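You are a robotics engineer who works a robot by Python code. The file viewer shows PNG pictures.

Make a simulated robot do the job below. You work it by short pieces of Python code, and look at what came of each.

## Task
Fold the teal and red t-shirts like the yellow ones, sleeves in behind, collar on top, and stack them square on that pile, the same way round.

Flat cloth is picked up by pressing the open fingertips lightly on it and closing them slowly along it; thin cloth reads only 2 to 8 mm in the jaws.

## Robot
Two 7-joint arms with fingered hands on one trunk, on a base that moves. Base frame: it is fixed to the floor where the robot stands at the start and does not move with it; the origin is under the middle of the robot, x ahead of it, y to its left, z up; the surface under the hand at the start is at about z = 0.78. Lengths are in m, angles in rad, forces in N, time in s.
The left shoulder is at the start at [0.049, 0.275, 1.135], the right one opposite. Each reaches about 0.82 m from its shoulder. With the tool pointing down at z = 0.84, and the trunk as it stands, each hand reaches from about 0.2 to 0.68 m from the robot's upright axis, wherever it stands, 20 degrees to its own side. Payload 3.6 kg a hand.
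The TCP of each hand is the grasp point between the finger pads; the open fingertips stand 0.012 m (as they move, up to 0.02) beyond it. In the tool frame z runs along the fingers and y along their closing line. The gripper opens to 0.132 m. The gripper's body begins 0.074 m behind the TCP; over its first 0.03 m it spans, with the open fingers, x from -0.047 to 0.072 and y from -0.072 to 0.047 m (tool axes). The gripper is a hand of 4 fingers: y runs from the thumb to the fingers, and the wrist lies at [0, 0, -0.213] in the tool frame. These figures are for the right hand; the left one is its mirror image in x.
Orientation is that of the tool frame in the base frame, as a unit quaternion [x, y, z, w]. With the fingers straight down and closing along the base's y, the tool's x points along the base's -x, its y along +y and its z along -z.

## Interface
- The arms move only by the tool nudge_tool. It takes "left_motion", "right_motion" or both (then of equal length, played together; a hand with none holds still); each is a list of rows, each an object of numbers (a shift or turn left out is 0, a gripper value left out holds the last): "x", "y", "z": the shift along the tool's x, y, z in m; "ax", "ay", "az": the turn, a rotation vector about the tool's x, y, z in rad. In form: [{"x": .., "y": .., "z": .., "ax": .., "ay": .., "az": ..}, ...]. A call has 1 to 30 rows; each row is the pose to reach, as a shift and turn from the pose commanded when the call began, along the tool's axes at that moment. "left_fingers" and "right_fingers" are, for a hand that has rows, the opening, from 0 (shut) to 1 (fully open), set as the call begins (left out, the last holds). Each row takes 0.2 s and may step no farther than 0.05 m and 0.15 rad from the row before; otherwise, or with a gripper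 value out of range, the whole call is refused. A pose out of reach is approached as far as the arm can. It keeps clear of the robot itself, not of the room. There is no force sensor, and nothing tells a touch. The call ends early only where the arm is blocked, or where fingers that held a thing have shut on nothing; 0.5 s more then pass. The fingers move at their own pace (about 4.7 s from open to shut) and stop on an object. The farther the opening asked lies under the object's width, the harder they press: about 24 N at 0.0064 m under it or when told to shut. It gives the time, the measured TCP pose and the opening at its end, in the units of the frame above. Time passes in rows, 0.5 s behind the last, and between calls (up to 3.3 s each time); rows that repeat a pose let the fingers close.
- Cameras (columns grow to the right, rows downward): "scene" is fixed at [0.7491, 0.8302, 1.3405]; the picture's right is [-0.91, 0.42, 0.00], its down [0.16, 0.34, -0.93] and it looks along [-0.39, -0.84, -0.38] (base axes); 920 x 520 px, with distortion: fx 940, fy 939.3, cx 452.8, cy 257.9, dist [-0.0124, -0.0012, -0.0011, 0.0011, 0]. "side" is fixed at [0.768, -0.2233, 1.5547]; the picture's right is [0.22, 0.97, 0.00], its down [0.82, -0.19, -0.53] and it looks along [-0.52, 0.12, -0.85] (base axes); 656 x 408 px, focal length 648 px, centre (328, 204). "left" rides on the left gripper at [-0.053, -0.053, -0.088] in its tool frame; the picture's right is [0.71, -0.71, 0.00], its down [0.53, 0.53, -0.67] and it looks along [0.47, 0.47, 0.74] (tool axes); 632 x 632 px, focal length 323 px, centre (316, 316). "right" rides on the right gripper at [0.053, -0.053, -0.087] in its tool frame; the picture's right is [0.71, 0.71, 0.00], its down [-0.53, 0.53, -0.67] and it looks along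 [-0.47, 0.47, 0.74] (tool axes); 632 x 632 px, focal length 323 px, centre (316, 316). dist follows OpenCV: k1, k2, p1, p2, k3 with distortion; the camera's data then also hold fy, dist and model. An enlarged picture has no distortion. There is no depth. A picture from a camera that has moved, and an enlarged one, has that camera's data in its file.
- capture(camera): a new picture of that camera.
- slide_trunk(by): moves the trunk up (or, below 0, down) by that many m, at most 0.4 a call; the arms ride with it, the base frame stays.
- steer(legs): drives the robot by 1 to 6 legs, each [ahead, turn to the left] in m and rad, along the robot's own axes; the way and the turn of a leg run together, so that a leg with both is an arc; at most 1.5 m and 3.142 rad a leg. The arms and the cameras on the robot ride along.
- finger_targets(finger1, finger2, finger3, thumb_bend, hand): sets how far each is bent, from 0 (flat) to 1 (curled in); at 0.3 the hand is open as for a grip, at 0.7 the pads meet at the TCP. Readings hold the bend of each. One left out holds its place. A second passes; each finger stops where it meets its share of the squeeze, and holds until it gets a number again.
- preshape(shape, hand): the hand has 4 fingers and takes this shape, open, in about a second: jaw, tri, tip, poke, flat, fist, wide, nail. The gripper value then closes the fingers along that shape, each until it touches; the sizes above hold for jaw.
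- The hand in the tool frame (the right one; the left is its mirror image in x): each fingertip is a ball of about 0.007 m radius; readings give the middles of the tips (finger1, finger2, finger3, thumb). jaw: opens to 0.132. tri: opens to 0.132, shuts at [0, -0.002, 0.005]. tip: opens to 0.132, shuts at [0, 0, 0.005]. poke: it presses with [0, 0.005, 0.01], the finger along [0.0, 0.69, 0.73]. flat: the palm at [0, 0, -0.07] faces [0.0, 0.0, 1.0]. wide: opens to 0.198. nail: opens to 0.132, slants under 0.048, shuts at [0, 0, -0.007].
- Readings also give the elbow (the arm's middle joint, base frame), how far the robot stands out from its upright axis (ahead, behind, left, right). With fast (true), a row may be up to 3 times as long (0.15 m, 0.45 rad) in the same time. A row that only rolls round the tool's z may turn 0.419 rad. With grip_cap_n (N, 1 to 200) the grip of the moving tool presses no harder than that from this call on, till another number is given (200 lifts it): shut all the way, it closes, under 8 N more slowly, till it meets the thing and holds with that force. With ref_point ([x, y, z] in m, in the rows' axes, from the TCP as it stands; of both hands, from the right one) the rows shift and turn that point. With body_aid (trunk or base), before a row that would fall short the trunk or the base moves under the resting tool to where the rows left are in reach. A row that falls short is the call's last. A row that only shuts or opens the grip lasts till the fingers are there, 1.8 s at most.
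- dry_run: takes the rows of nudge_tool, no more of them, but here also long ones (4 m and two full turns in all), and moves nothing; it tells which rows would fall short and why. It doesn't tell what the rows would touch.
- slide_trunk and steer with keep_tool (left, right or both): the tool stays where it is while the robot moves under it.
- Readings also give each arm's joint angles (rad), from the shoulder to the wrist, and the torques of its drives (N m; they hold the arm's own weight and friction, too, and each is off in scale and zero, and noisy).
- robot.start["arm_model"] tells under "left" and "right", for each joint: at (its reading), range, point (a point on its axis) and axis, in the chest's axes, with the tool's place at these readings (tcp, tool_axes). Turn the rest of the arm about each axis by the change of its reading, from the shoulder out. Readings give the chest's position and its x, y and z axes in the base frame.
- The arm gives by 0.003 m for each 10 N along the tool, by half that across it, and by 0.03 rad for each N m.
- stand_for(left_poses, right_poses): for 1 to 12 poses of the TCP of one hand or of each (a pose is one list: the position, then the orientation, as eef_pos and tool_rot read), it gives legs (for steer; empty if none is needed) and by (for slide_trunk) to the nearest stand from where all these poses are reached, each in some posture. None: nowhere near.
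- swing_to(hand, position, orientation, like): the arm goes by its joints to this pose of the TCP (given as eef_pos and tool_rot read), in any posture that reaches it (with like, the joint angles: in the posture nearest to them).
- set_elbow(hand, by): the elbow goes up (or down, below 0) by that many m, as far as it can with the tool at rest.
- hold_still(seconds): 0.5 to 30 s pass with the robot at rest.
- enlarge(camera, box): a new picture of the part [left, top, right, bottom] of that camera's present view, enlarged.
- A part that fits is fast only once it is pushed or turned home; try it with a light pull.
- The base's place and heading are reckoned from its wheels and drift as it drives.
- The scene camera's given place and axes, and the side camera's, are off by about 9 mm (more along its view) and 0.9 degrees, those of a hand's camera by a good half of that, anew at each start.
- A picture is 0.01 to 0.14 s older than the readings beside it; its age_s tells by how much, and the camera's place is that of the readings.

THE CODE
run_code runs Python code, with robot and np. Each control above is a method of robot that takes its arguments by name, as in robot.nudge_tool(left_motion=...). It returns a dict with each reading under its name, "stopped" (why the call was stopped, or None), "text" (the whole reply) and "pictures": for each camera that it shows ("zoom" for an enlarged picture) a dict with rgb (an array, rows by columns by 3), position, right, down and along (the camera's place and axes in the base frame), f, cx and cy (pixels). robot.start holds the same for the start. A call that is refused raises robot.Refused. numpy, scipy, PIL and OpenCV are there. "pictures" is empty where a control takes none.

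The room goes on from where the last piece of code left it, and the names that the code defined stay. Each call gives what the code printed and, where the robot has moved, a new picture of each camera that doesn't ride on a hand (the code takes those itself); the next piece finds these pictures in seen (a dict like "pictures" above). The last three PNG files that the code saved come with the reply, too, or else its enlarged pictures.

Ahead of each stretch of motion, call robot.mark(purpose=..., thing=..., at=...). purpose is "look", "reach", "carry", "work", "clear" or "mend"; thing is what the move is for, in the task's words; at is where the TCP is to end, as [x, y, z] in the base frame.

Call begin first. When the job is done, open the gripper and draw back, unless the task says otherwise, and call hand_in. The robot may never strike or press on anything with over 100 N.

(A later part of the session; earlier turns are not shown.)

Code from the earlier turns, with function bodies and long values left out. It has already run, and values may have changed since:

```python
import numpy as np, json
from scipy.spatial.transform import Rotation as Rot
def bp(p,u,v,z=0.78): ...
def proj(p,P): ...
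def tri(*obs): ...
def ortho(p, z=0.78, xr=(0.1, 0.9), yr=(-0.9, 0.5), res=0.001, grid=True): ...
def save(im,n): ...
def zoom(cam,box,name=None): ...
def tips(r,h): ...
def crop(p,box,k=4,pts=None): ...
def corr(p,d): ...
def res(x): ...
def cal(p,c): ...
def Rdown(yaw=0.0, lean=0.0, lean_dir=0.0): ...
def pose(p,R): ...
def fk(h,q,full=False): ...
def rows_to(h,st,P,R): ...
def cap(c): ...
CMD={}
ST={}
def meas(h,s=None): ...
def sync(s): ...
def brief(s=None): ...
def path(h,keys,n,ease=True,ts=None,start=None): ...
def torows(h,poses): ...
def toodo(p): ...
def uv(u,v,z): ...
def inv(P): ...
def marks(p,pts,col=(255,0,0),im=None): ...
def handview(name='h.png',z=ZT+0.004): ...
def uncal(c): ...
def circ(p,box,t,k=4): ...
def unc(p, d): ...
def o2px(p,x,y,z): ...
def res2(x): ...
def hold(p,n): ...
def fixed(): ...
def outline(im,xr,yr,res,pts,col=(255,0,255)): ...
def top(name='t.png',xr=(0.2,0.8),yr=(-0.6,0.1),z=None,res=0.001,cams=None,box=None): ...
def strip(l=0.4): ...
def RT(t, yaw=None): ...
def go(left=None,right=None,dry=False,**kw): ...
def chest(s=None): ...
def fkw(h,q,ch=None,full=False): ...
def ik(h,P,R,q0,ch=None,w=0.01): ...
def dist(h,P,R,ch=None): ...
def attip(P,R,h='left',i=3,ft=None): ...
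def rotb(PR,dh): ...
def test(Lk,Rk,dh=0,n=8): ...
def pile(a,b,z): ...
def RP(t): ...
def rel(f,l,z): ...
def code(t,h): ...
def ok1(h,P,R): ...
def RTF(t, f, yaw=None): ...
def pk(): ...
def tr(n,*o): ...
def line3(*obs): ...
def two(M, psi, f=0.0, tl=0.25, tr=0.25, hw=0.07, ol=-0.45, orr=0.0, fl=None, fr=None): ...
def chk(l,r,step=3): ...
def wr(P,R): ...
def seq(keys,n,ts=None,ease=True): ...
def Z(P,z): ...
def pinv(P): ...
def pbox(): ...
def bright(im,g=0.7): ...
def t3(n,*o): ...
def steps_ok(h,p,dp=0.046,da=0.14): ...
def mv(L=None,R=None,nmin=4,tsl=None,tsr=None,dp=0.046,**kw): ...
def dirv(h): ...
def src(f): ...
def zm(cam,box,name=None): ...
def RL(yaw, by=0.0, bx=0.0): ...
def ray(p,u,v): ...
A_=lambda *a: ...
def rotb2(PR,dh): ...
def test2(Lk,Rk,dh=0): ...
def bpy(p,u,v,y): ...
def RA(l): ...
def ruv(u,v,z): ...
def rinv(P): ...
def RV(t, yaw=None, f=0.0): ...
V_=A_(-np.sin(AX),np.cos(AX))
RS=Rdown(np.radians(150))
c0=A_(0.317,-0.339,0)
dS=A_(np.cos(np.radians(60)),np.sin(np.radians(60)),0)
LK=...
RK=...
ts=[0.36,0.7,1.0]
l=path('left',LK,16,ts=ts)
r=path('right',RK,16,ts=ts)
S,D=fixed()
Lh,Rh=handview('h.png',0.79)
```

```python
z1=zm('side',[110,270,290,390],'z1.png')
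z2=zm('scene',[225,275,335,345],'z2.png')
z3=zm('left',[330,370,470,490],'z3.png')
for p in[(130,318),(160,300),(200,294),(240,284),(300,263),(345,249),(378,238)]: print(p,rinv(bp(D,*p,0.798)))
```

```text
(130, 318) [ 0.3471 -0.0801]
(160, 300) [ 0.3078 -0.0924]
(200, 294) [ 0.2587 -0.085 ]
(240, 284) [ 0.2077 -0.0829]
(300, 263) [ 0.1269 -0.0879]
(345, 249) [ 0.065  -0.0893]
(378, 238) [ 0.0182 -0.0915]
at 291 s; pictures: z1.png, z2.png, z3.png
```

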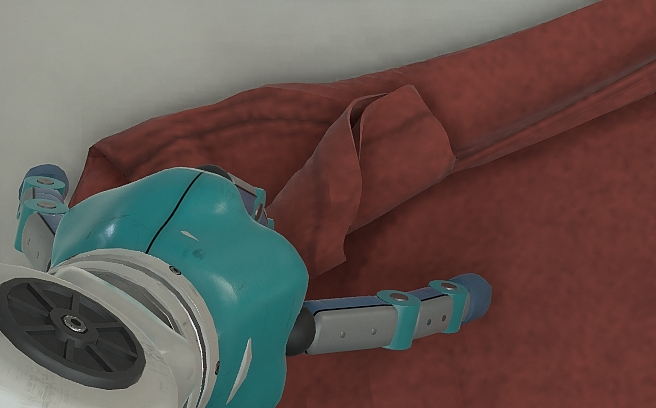

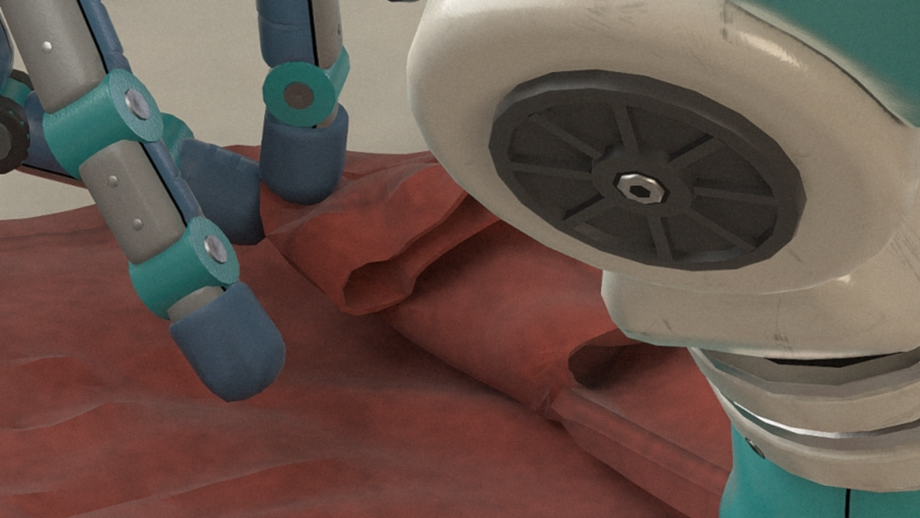

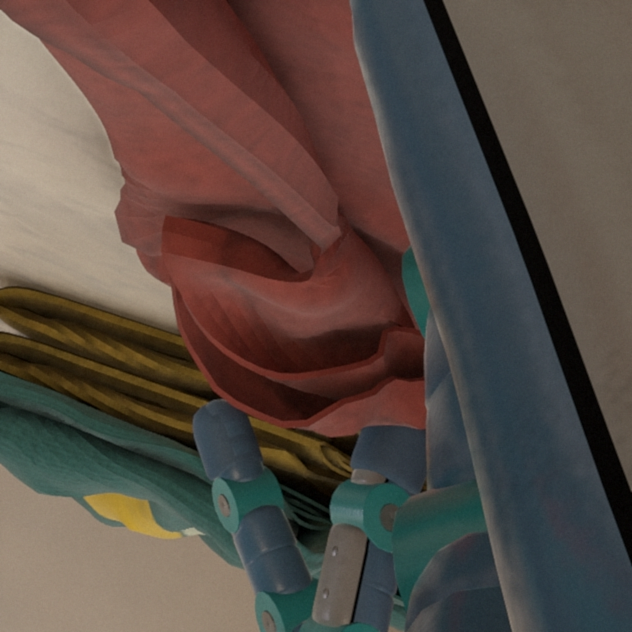

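```python
LK=[(ruv(0.012,-0.047,0.817),RL(134,0.38,0.42)),(ruv(0.012,-0.041,0.813),RL(137,0.40,0.42))]
RK=[(ruv(0.296,-0.008,0.842),RV(0.36,np.radians(40),0.36)),(ruv(0.298,0.002,0.826),RV(0.24,np.radians(28),0.42))]
s=mv(L=LK,R=RK,nmin=9,tsl=[0.5,1],tsr=[0.5,1])
S,D=fixed()
z1=zm('side',[110,270,290,390],'z1.png')
z2=zm('scene',[215,275,335,345],'z2.png')
top('t.png',(0.25,0.75),(-0.5,0.05),z=0.798,cams=(S,D))
```

```text
t 292.9 stopped None base [0.0684, -0.2197, 0.058] chest [0.0791, -0.218, 1.1043]
left [ 0.4325 -0.0397  0.8137] err [0.1 0.3 0.7] [-0.    -0.003 -0.   ] w 0.0 bend [0.18, 0.71, 0.28, 0.7] 
   q [1.595, 0.92, -1.899, 1.735, -0.791, 0.965, 1.422] tq [13.53, 3.88, 4.88, -0.36, 0.13, 0.11, 0.09] elbow [0.365, 0.2281, 1.155] 
   tips [[0.3723, 0.0172, 0.8154], [0.4283, -0.0442, 0.8118], [0.4851, -0.0927, 0.8077], [0.433, -0.0384, 0.8073]]
right [ 0.5044 -0.3207  0.8253] err [ 0.8 -0.4 -0.7] [ 0.001  0.    -0.   ] w 0.0118 bend [0.27, 0.75, 0.28, 0.61] 
   q [1.728, 0.826, -2.004, 1.648, -0.716, 0.812, 1.703] tq [10.49, 3.04, 4.63, -1.77, 0.18, 0.1, -0.08] elbow [0.425, -0.5931, 1.183] 
   tips [[0.4384, -0.3595, 0.8245], [0.507, -0.3249, 0.8196], [0.567, -0.2803, 0.8181], [0.5119, -0.334, 0.8141]]
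at 293 s; pictures: scene, side, z1.png, z2.png, t.png
```

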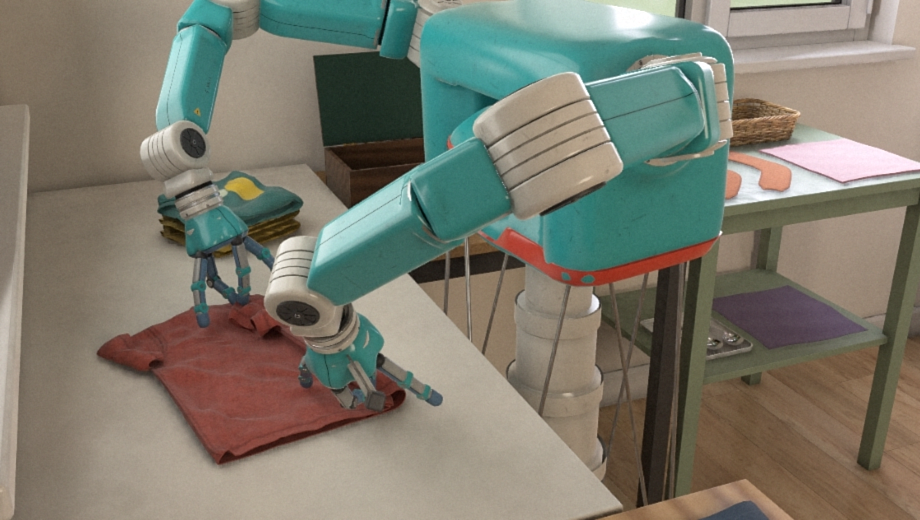

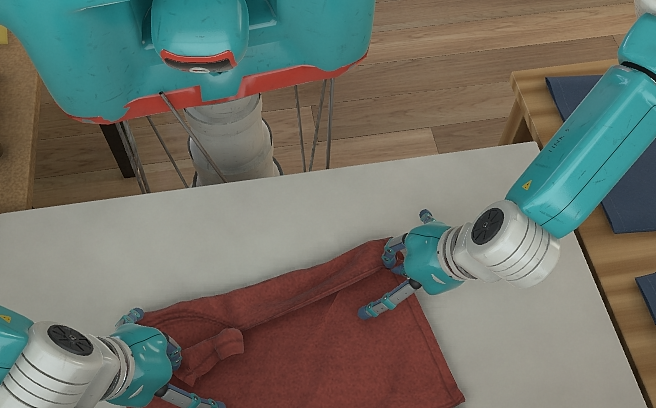

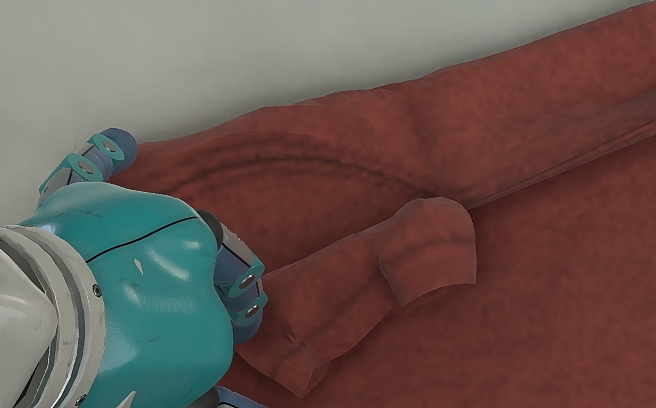

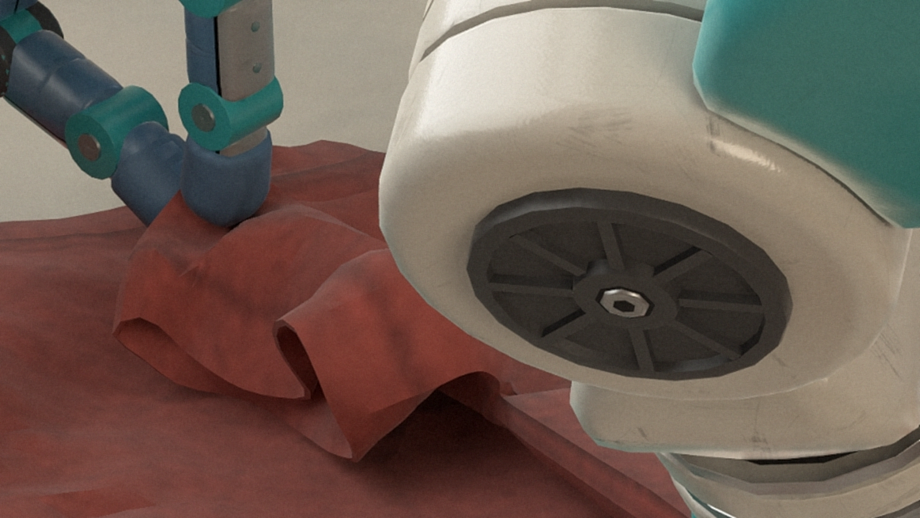

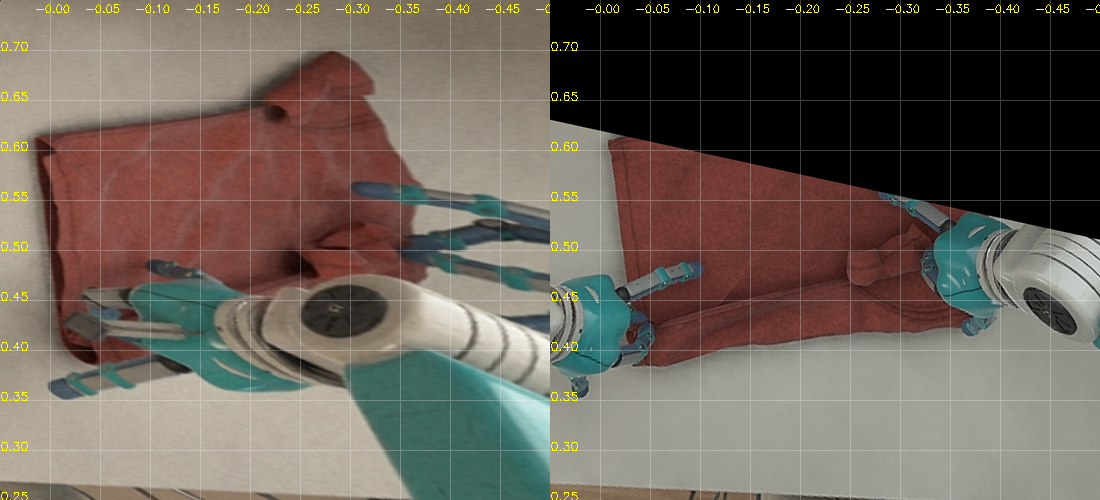

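```python
robot.mark(purpose='clear',thing='red t-shirt (near side folded)',at=[float(v) for v in ruv(0.30,0.01,0.87)])
d47=A_(np.cos(np.radians(47)),np.sin(np.radians(47)),0)
PL,RLc=CMD['left']; PR,RRc=CMD['right']
l=path('left',[(PL+0.012*d47+A_(0,0,0.002),RLc)],6,ease=False); l+=path('left',[(PL+0.03*d47+A_(0,0,0.012),RLc),(PL+0.045*d47+A_(0,0,0.05),RLc)],5,start=l[-1],ease=False)
r=path('right',[(ruv(0.306,0.003,0.827),RRc)],6,ease=False); r+=path('right',[(ruv(0.312,0.012,0.84),RRc),(ruv(0.315,0.025,0.88),RRc)],5,start=r[-1],ease=False)
Lh_=(ruv(0.015,0.125,0.855),RV(-0.1)); Rh_=(ruv(0.265,0.16,0.885),RV(-0.3))
l+=path('left',[(ruv(0.0,0.06,0.875),RL(115,0.2,0.2)),Lh_],12,start=l[-1]); r+=path('right',[(ruv(0.295,0.09,0.895),RV(0.0,np.radians(60),0.2)),Rh_],12,start=r[-1])
chk(l,r)
s=go(l[:11],r[:11],lf=0.27,rf=0.3)
robot.mark(purpose='reach',thing='far sleeve and hem corner of the red t-shirt',at=[float(v) for v in Rh_[0]])
s=go(l[11:],r[11:])
S,D=fixed()
top('t.png',(0.25,0.75),(-0.5,0.05),z=0.795,cams=(S,D))
Lh,Rh=handview('h.png',0.79)
zS=zm('scene',[60,230,460,480],'zS.png')
```

```text
['every row is in reach'] 9
[0.439, 0.442, 0.451, 0.456, 0.46, 0.472, 0.481, 0.486, 0.486]
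[0.451, 0.451, 0.455, 0.461, 0.468, 0.48, 0.497, 0.507, 0.508]
t 295.5 stopped None base [0.0684, -0.2197, 0.058] chest [0.0791, -0.218, 1.1043]
left [ 0.4627 -0.0065  0.8634] err [-0.4  0.6  0.4] [-0.003 -0.003 -0.003] w 0.036 bend [0.06, 0.59, 0.06, 0.59] 
   q [1.649, 1.0, -1.854, 1.651, -0.728, 1.143, 1.349] tq [14.0, 2.99, 5.51, -1.43, 0.29, 0.18, 0.07] elbow [0.3521, 0.243, 1.1771] 
   tips [[0.397, 0.0637, 0.8738], [0.4469, -0.0226, 0.8722], [0.5356, -0.0694, 0.868], [0.4745, 0.0063, 0.8454]]
right [ 0.5284 -0.3355  0.8797] err [ 0.2 -0.5 -0.3] [0.003 0.    0.001] w 0.0395 bend [0.05, 0.58, 0.05, 0.58] 
   q [1.792, 0.89, -1.957, 1.592, -0.663, 0.969, 1.665] tq [11.14, 3.13, 4.76, -1.59, 0.17, -0.15, 0.01] elbow [0.4151, -0.6041, 1.2069] 
   tips [[0.4493, -0.3898, 0.892], [0.5146, -0.3126, 0.8881], [0.6137, -0.2881, 0.8838], [0.5389, -0.3537, 0.8618]]
t 298.2 stopped None base [0.0684, -0.2197, 0.058] chest [0.0792, -0.2178, 1.104]
left [ 0.5979 -0.0268  0.8554] err [ 0.  -0.3  0.4] [-0.002  0.001 -0.003] w 0.036 bend [0.06, 0.59, 0.06, 0.59] 
   q [1.806, 0.71, -1.93, 1.468, -1.279, 1.007, 1.033] tq [15.27, 3.61, 4.81, -1.9, -0.11, -0.04, 0.14] elbow [0.392, 0.154, 1.2001] 
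   tips [[0.588, 0.0689, 0.8645], [0.5749, -0.0285, 0.8481], [0.6064, -0.1224, 0.8644], [0.6226, -0.0246, 0.8523]]
right [ 0.6583 -0.2713  0.8841] err [ 0.8  0.5 -0.9] [ 0.002 -0.001  0.004] w 0.0395 bend [0.05, 0.58, 0.05, 0.58] 
   q [1.937, 0.503, -2.037, 1.33, -1.272, 0.862, 1.063] tq [11.5, 4.56, 3.8, -3.01, -0.19, -0.28, -0.02] elbow [0.433, -0.479, 1.222] 
   tips [[0.666, -0.3673, 0.8929], [0.6335, -0.2739, 0.8712], [0.6454, -0.1749, 0.8934], [0.6857, -0.2683, 0.8862]]
at 298 s; pictures: scene, side, t.png, h.png, zS.png
```

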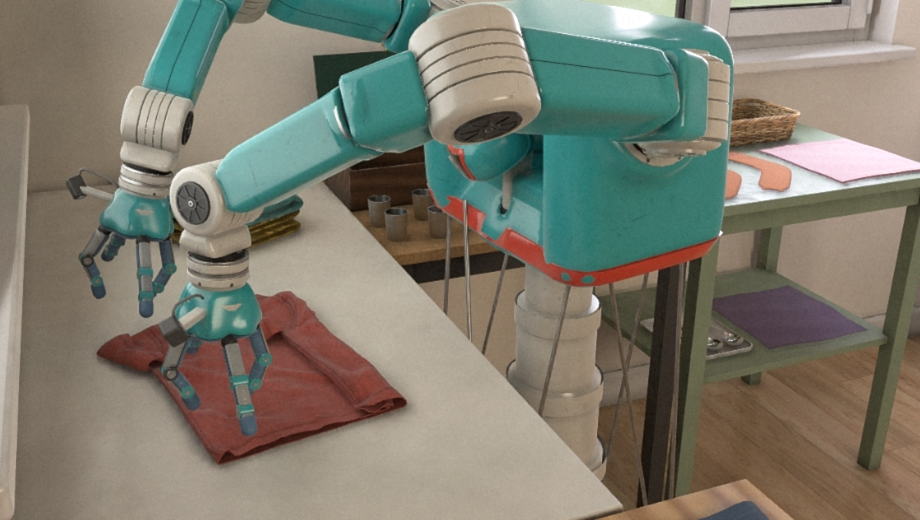

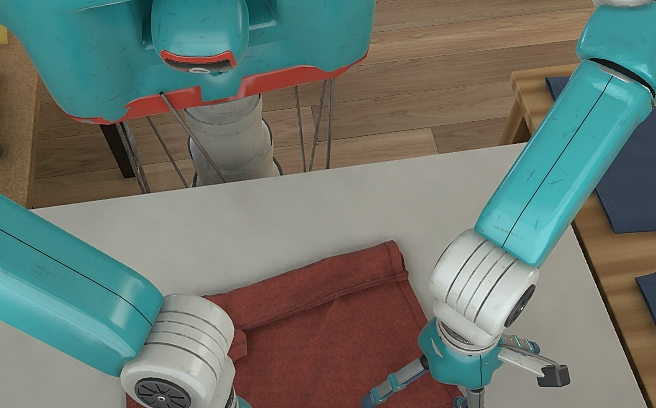

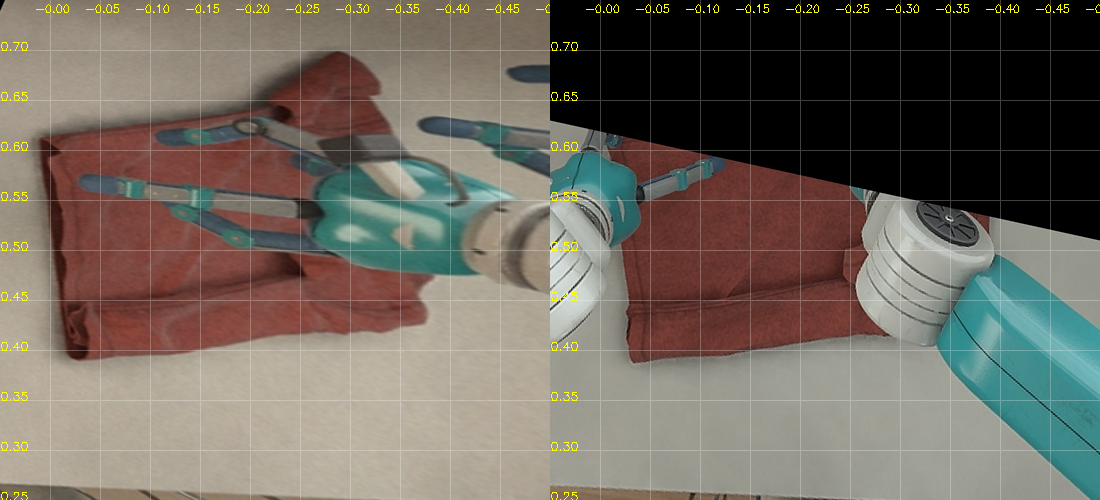

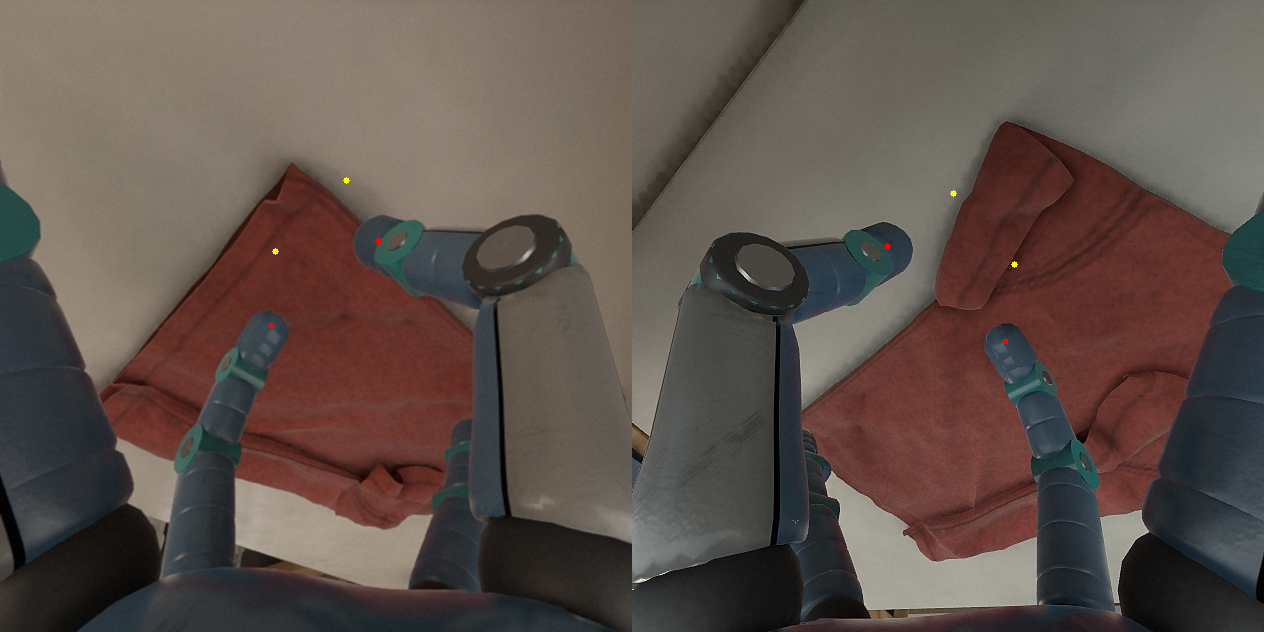

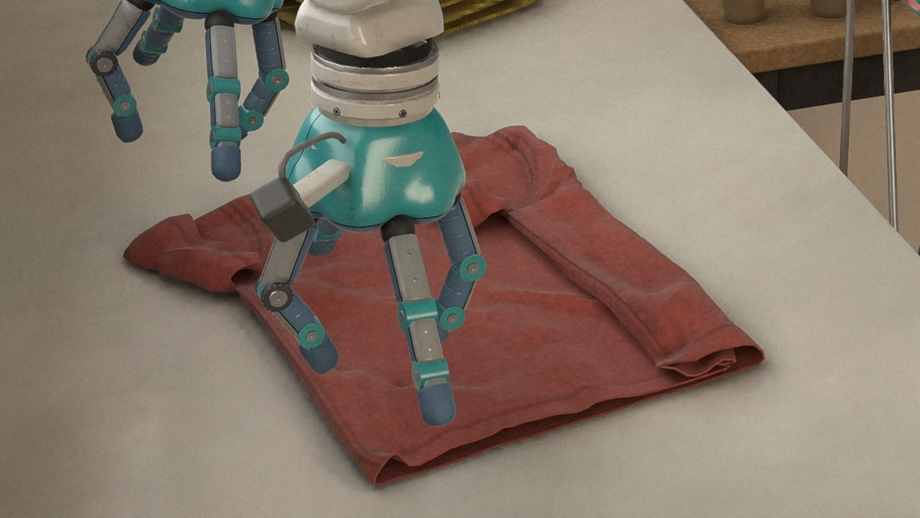

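```python
z1=zm('right',[280,100,500,320],'z1.png')
z2=zm('scene',[90,315,180,385],'z2.png')
z3=zm('left',[220,140,400,320],'z3.png')
```

```text
at 298 s; pictures: z1.png, z2.png, z3.png
```

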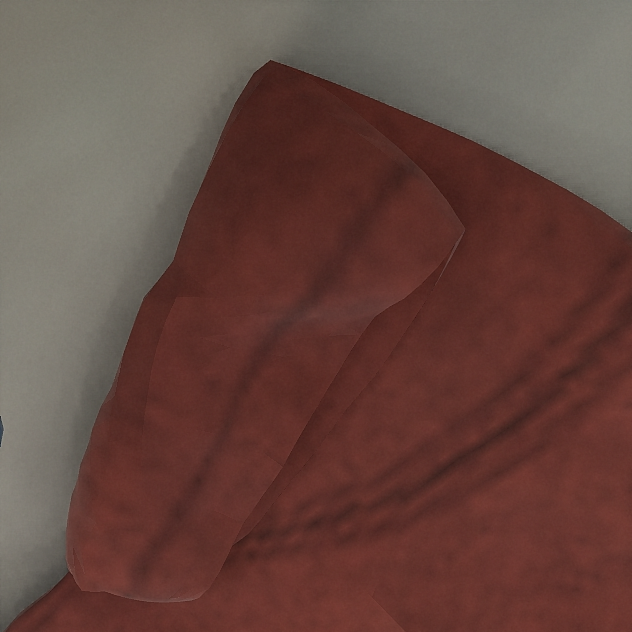

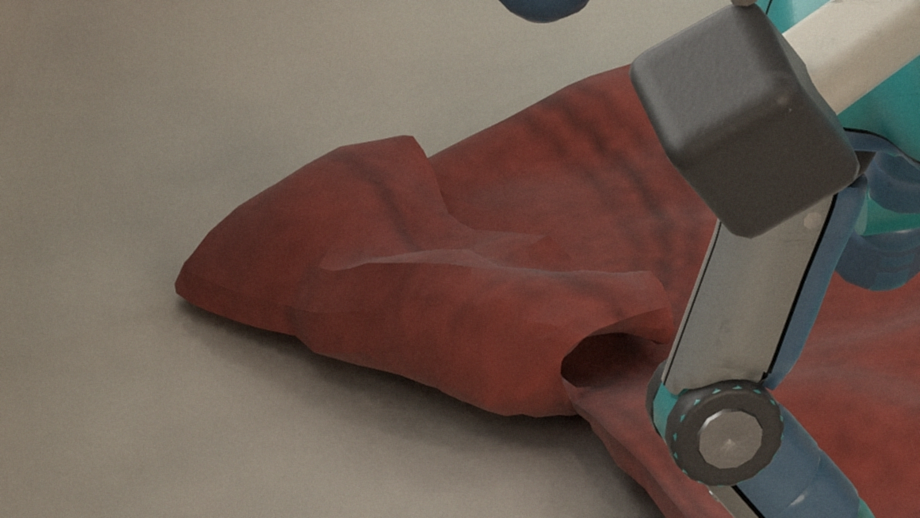

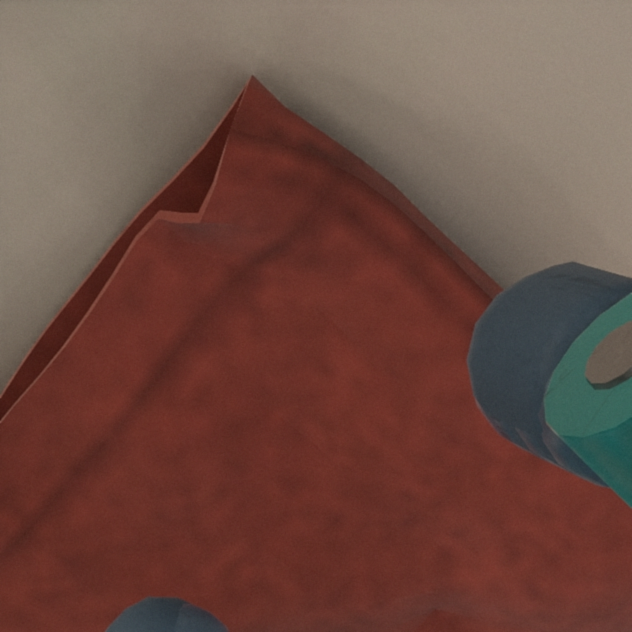

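```python
def t4(n,*o):
    P=tri(*o); P0=np.array(P[0]) if isinstance(P,tuple) else np.array(P); print(n,np.round(P0,4),rinv(P0),np.round(P[1],4) if isinstance(P,tuple) else '')
    return P0
T1=t4('cufftop',(z1,464,231),(z2,413,137))
T2=t4('foldtop',(z1,270,62),(z2,177,290))
T3=t4('underarm corner',(z1,203,597),(z2,668,312))
T4=t4('armpit',(z1,70,575),(z2,578,412))
T5=t4('cuffmid',(z1,372,320),(z2,470,232))
z4=zm('scene',[190,430,260,480],'z4.png')
print([rinv(bp(z3,u,v,0.788)) for u,v in[(252,77),(390,180),(500,288)]])
print('top edge',[rinv(bp(z1,u,v,0.788)) for u,v in[(400,115),(500,155),(630,230)]])
print('side edge',[rinv(bp(Rh,u-632,v,0.788)) for u,v in[(935,301),(880,345),(805,410)]])
print('shoulder',[rinv(bp(Rh,u-632,v,0.788)) for u,v in[(1140,186),(1228,234)]])
```

```text
cufftop [ 0.6559 -0.3209  0.798 ] [0.3137 0.1535] [0.0002 0.0002]
foldtop [ 0.6974 -0.3085  0.783 ] [0.3055 0.196 ] [0.0006 0.0006]
underarm corner [ 0.6234 -0.244   0.7952] [0.2339 0.1288] [0.0017 0.0017]
armpit [ 0.6421 -0.2204  0.7921] [0.2123 0.1498] [0.0015 0.0015]
cuffmid [ 0.6501 -0.301   0.7876] [0.2933 0.1497] [0.0001 0.0001]
[array([-0.0067,  0.1383]), array([0.0146, 0.1415]), array([0.0366, 0.142 ])]
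top edge [array([0.3164, 0.1741]), array([0.3247, 0.1582]), array([0.3337, 0.1343])]
side edge [array([0.2086, 0.1476]), array([0.1485, 0.1473]), array([0.029, 0.143])]
shoulder [array([0.3353, 0.1293]), array([0.3538, 0.083 ])]
at 298 s; pictures: z4.png
```

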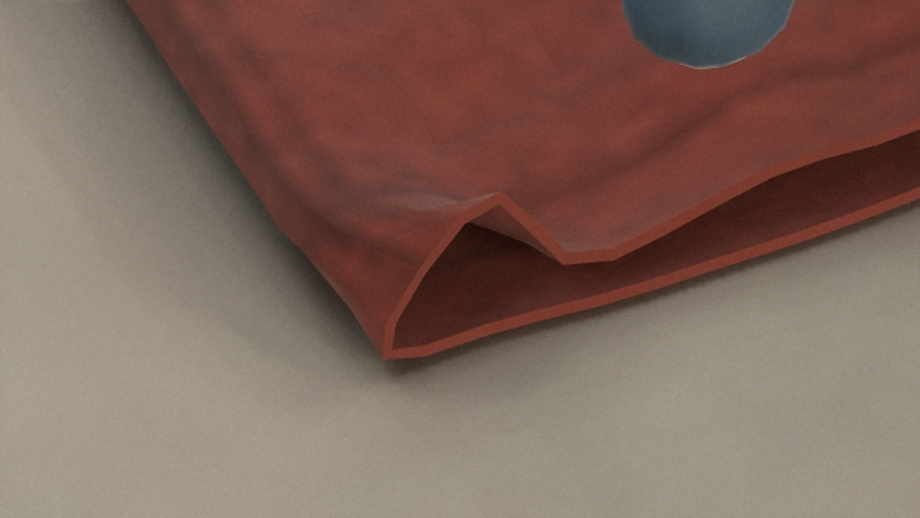

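```python
hs=np.radians(18); dS=A_(np.cos(hs),np.sin(hs),0)
RSc=Rot.from_rotvec(np.r_[V_,0]*0.07).as_matrix()@Rdown(np.radians(108),0.65,hs)
ft2=A_(*ST['s']['right_fingertips'][1]); print(ft2)
Tc=A_(0.6559,-0.3185,0)
ka=attip(Z(Tc-0.028*dS,0.825),RSc,'right',ft=ft2); kb=attip(Z(Tc-0.024*dS,0.7935),RSc,'right',ft=ft2); kc=attip(Z(Tc+0.006*dS,0.7935),RSc,'right',ft=ft2)
La=(ruv(0.016,0.134,0.82),RV(0.0)); Lb=(ruv(0.016,0.134,0.793),RV(0.02))
robot.mark(purpose='reach',thing='far sleeve and hem corner of the red t-shirt',at=[float(v) for v in kc[0]])
s=mv(L=[La,Lb],R=[ka,kb],nmin=9,tsl=[0.55,1],tsr=[0.62,1])
Lh,Rh=handview('h.png',0.79)
z2=zm('scene',[90,300,200,385],'z2.png')
```

```text
[0.0001 0.0276 0.0049]
t 300.5 stopped None base [0.0684, -0.2197, 0.058] chest [0.0783, -0.2182, 1.1042]
left [ 0.6072 -0.027   0.7979] err [ 0.3 -0.4  4.9] [-0.003 -0.005 -0.   ] w 0.0375 bend [0.06, 0.6, 0.06, 0.59] 
   q [1.653, 0.588, -1.897, 1.21, -1.194, 1.068, 0.859] tq [13.16, 2.94, 3.01, -0.82, -0.12, -0.27, 0.13] elbow [0.4071, 0.1331, 1.1439] 
   tips [[0.5981, 0.0688, 0.8069], [0.5835, -0.0289, 0.7933], [0.6169, -0.1225, 0.807], [0.6308, -0.025, 0.7926]]
right [ 0.6516 -0.3221  0.8137] err [ 0.3 -0.7 -0.6] [ 0.002 -0.006  0.001] w 0.0395 bend [0.05, 0.58, 0.05, 0.58] 
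   q [1.719, 0.738, -2.066, 1.719, -2.419, 0.588, 1.754] tq [10.83, 3.34, 4.34, -1.81, -0.1, -0.07, -0.09] elbow [0.434, -0.5689, 1.1731] 
   tips [[0.6765, -0.4156, 0.8146], [0.635, -0.3259, 0.7937], [0.616, -0.2323, 0.8278], [0.6755, -0.3149, 0.8255]]
at 300 s; pictures: scene, side, h.png, z2.png
```

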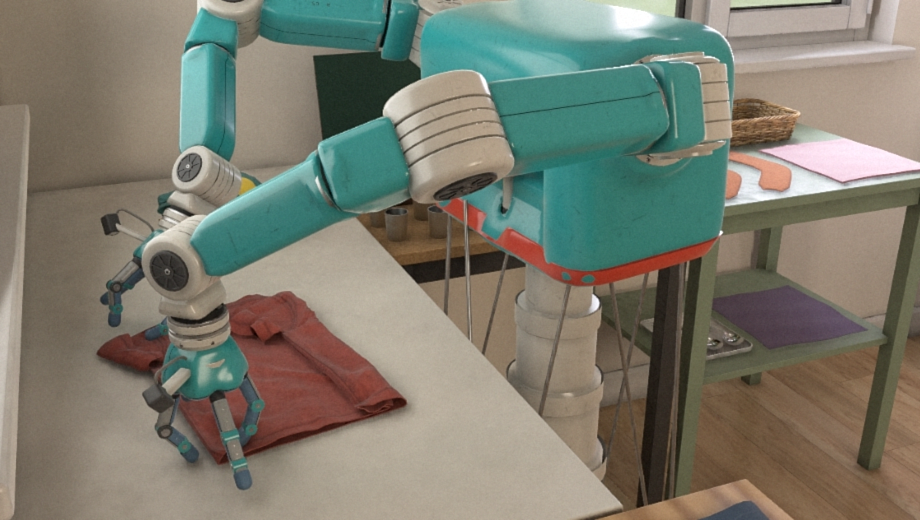

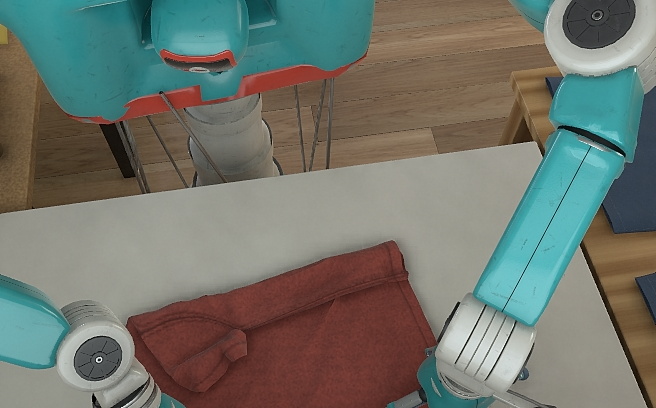

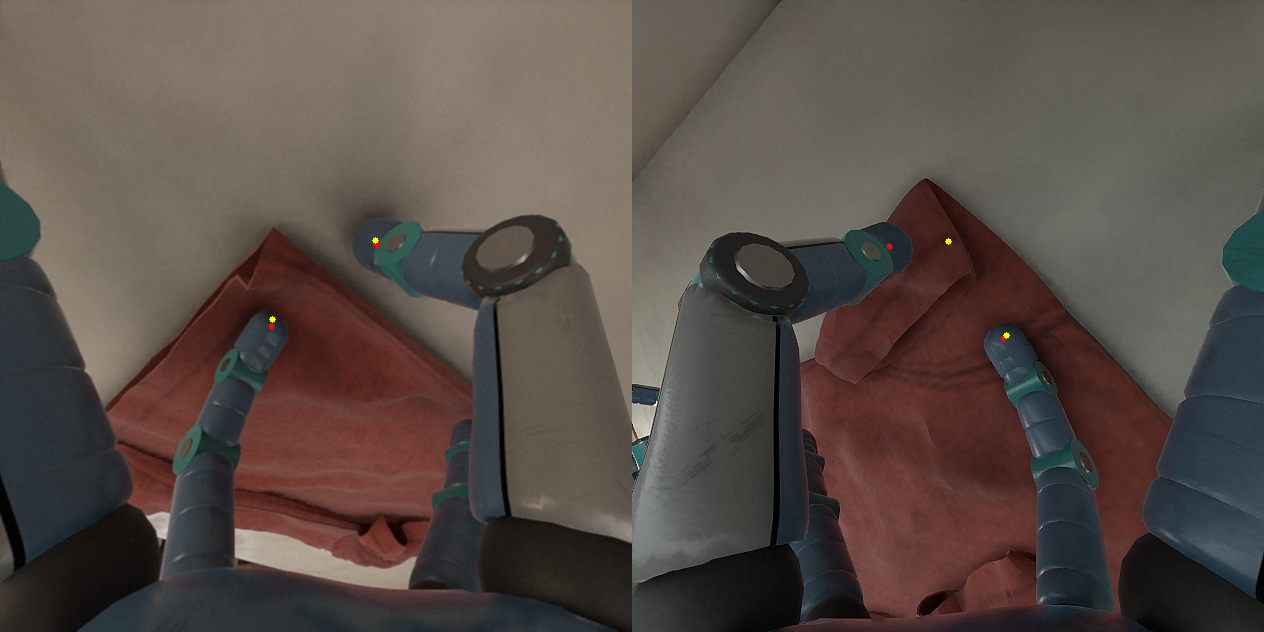

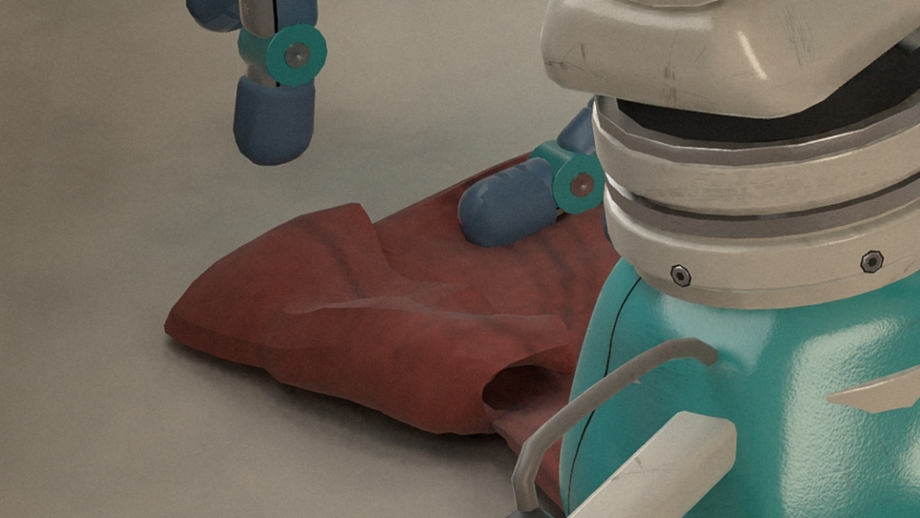

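```python
kc=attip(Z(Tc+0.007*dS,0.7932),RSc,'right',ft=ft2)
s=go(path('left',[(ruv(0.016,0.126,0.7945),RV(0.02))],8),path('right',[kc],8),lf=0.0)
Lh,Rh=handview('h.png',0.79)
z2=zm('scene',[90,300,200,385],'z2.png')
z1=zm('right',[220,150,440,370],'z1.png')
```

```text
t 302.6 stopped None base [0.0684, -0.2197, 0.058] chest [0.0787, -0.2182, 1.1041]
left [ 0.6005 -0.028   0.798 ] err [ 1.5 -0.6  3.5] [-0.003 -0.005 -0.   ] w 0.0 bend [0.06, 0.68, 0.06, 0.7] 
   q [1.663, 0.604, -1.904, 1.257, -1.206, 1.052, 0.89] tq [13.02, 2.62, 2.86, -1.31, -0.06, 0.16, 0.13] elbow [0.406, 0.1361, 1.148] 
   tips [[0.5914, 0.0678, 0.807], [0.5893, -0.0284, 0.7938], [0.6102, -0.1235, 0.8071], [0.6026, -0.0278, 0.7923]]
right [ 0.6815 -0.3123  0.8138] err [ 0.8 -0.5 -0.2] [ 0.002 -0.003  0.001] w 0.0395 bend [0.05, 0.58, 0.05, 0.58] 
   q [1.731, 0.67, -2.087, 1.573, -2.292, 0.508, 1.653] tq [11.35, 3.62, 4.24, -1.84, -0.24, 0.1, -0.02] elbow [0.4391, -0.5491, 1.1709] 
   tips [[0.7064, -0.4058, 0.8146], [0.6649, -0.316, 0.7939], [0.6459, -0.2225, 0.8281], [0.7054, -0.3051, 0.8256]]
at 303 s; pictures: scene, side, h.png, z2.png, z1.png
```

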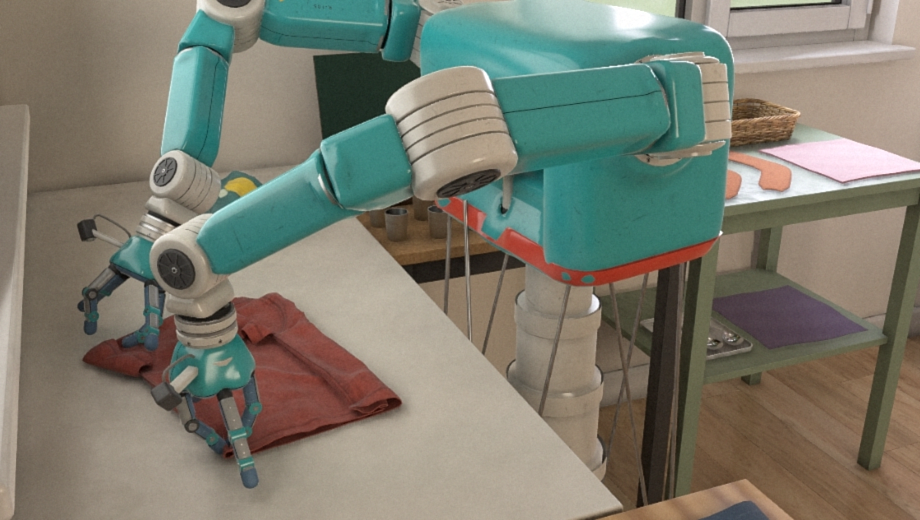

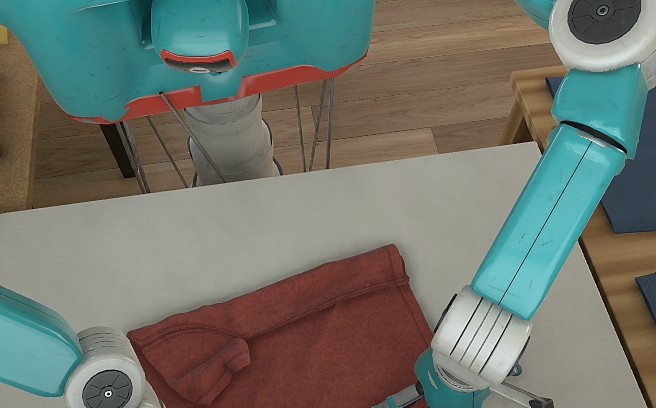

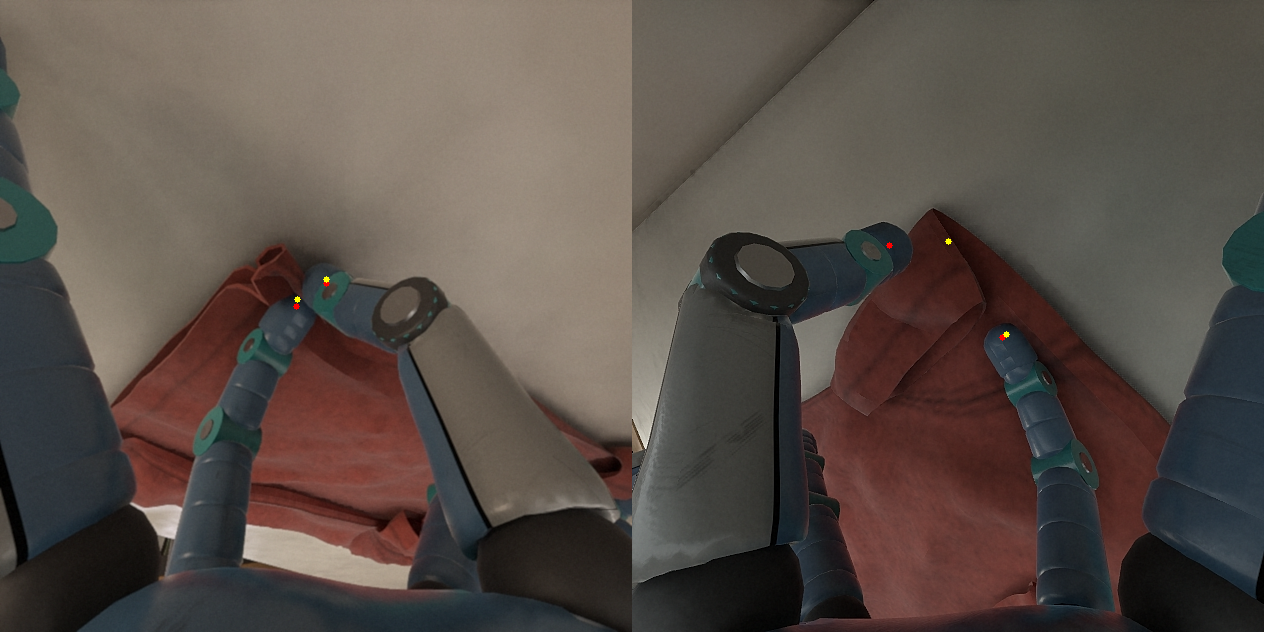

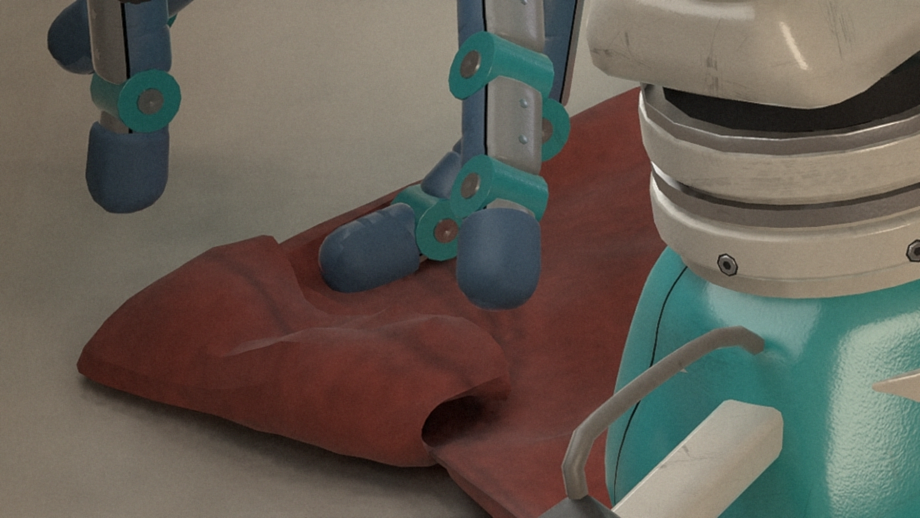

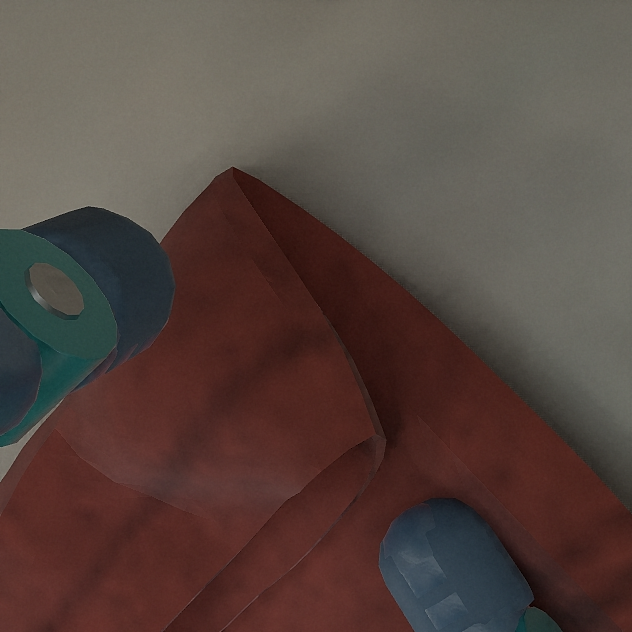

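```python
k1=attip(Z(Tc+0.008*dS,0.7962),RSc,'right',ft=ft2); k2=attip(Z(Tc+0.031*dS,0.7968),RSc,'right',ft=ft2)
s=go(right=path('right',[k1,k2],7,ts=[0.25,1],ease=False))
z2=zm('scene',[70,300,180,385],'z2.png')
z1=zm('right',[220,170,440,390],'z1.png')
z3=zm('left',[220,200,400,380],'z3.png')
```

```text
t 304.8 stopped None base [0.0684, -0.2197, 0.058] chest [0.0784, -0.2179, 1.1054]
left [ 0.5996 -0.028   0.7976] err [ 0.6 -0.6  3.1] [-0.003 -0.002 -0.   ] w 0.0008 bend [0.28, 0.69, 0.27, 0.7] 
   q [1.658, 0.602, -1.906, 1.255, -1.204, 1.052, 0.888] tq [13.26, 3.14, 3.36, -1.5, -0.18, 0.0, 0.06] elbow [0.406, 0.1361, 1.148] 
   tips [[0.5926, 0.047, 0.7925], [0.5898, -0.0296, 0.7938], [0.6072, -0.1038, 0.7937], [0.6018, -0.028, 0.7931]]
right [ 0.7042 -0.3048  0.818 ] err [ 0.6 -0.4  0.4] [ 0.004 -0.002  0.   ] w 0.0395 bend [0.05, 0.58, 0.05, 0.58] 
   q [1.758, 0.604, -2.14, 1.45, -2.159, 0.428, 1.573] tq [11.3, 3.42, 3.84, -2.7, -0.22, -0.19, -0.08] elbow [0.4419, -0.527, 1.174] 
   tips [[0.7291, -0.3983, 0.8186], [0.6876, -0.3085, 0.7981], [0.6687, -0.215, 0.8325], [0.7281, -0.2977, 0.8298]]
at 305 s; pictures: scene, side, z2.png, z1.png, z3.png
```

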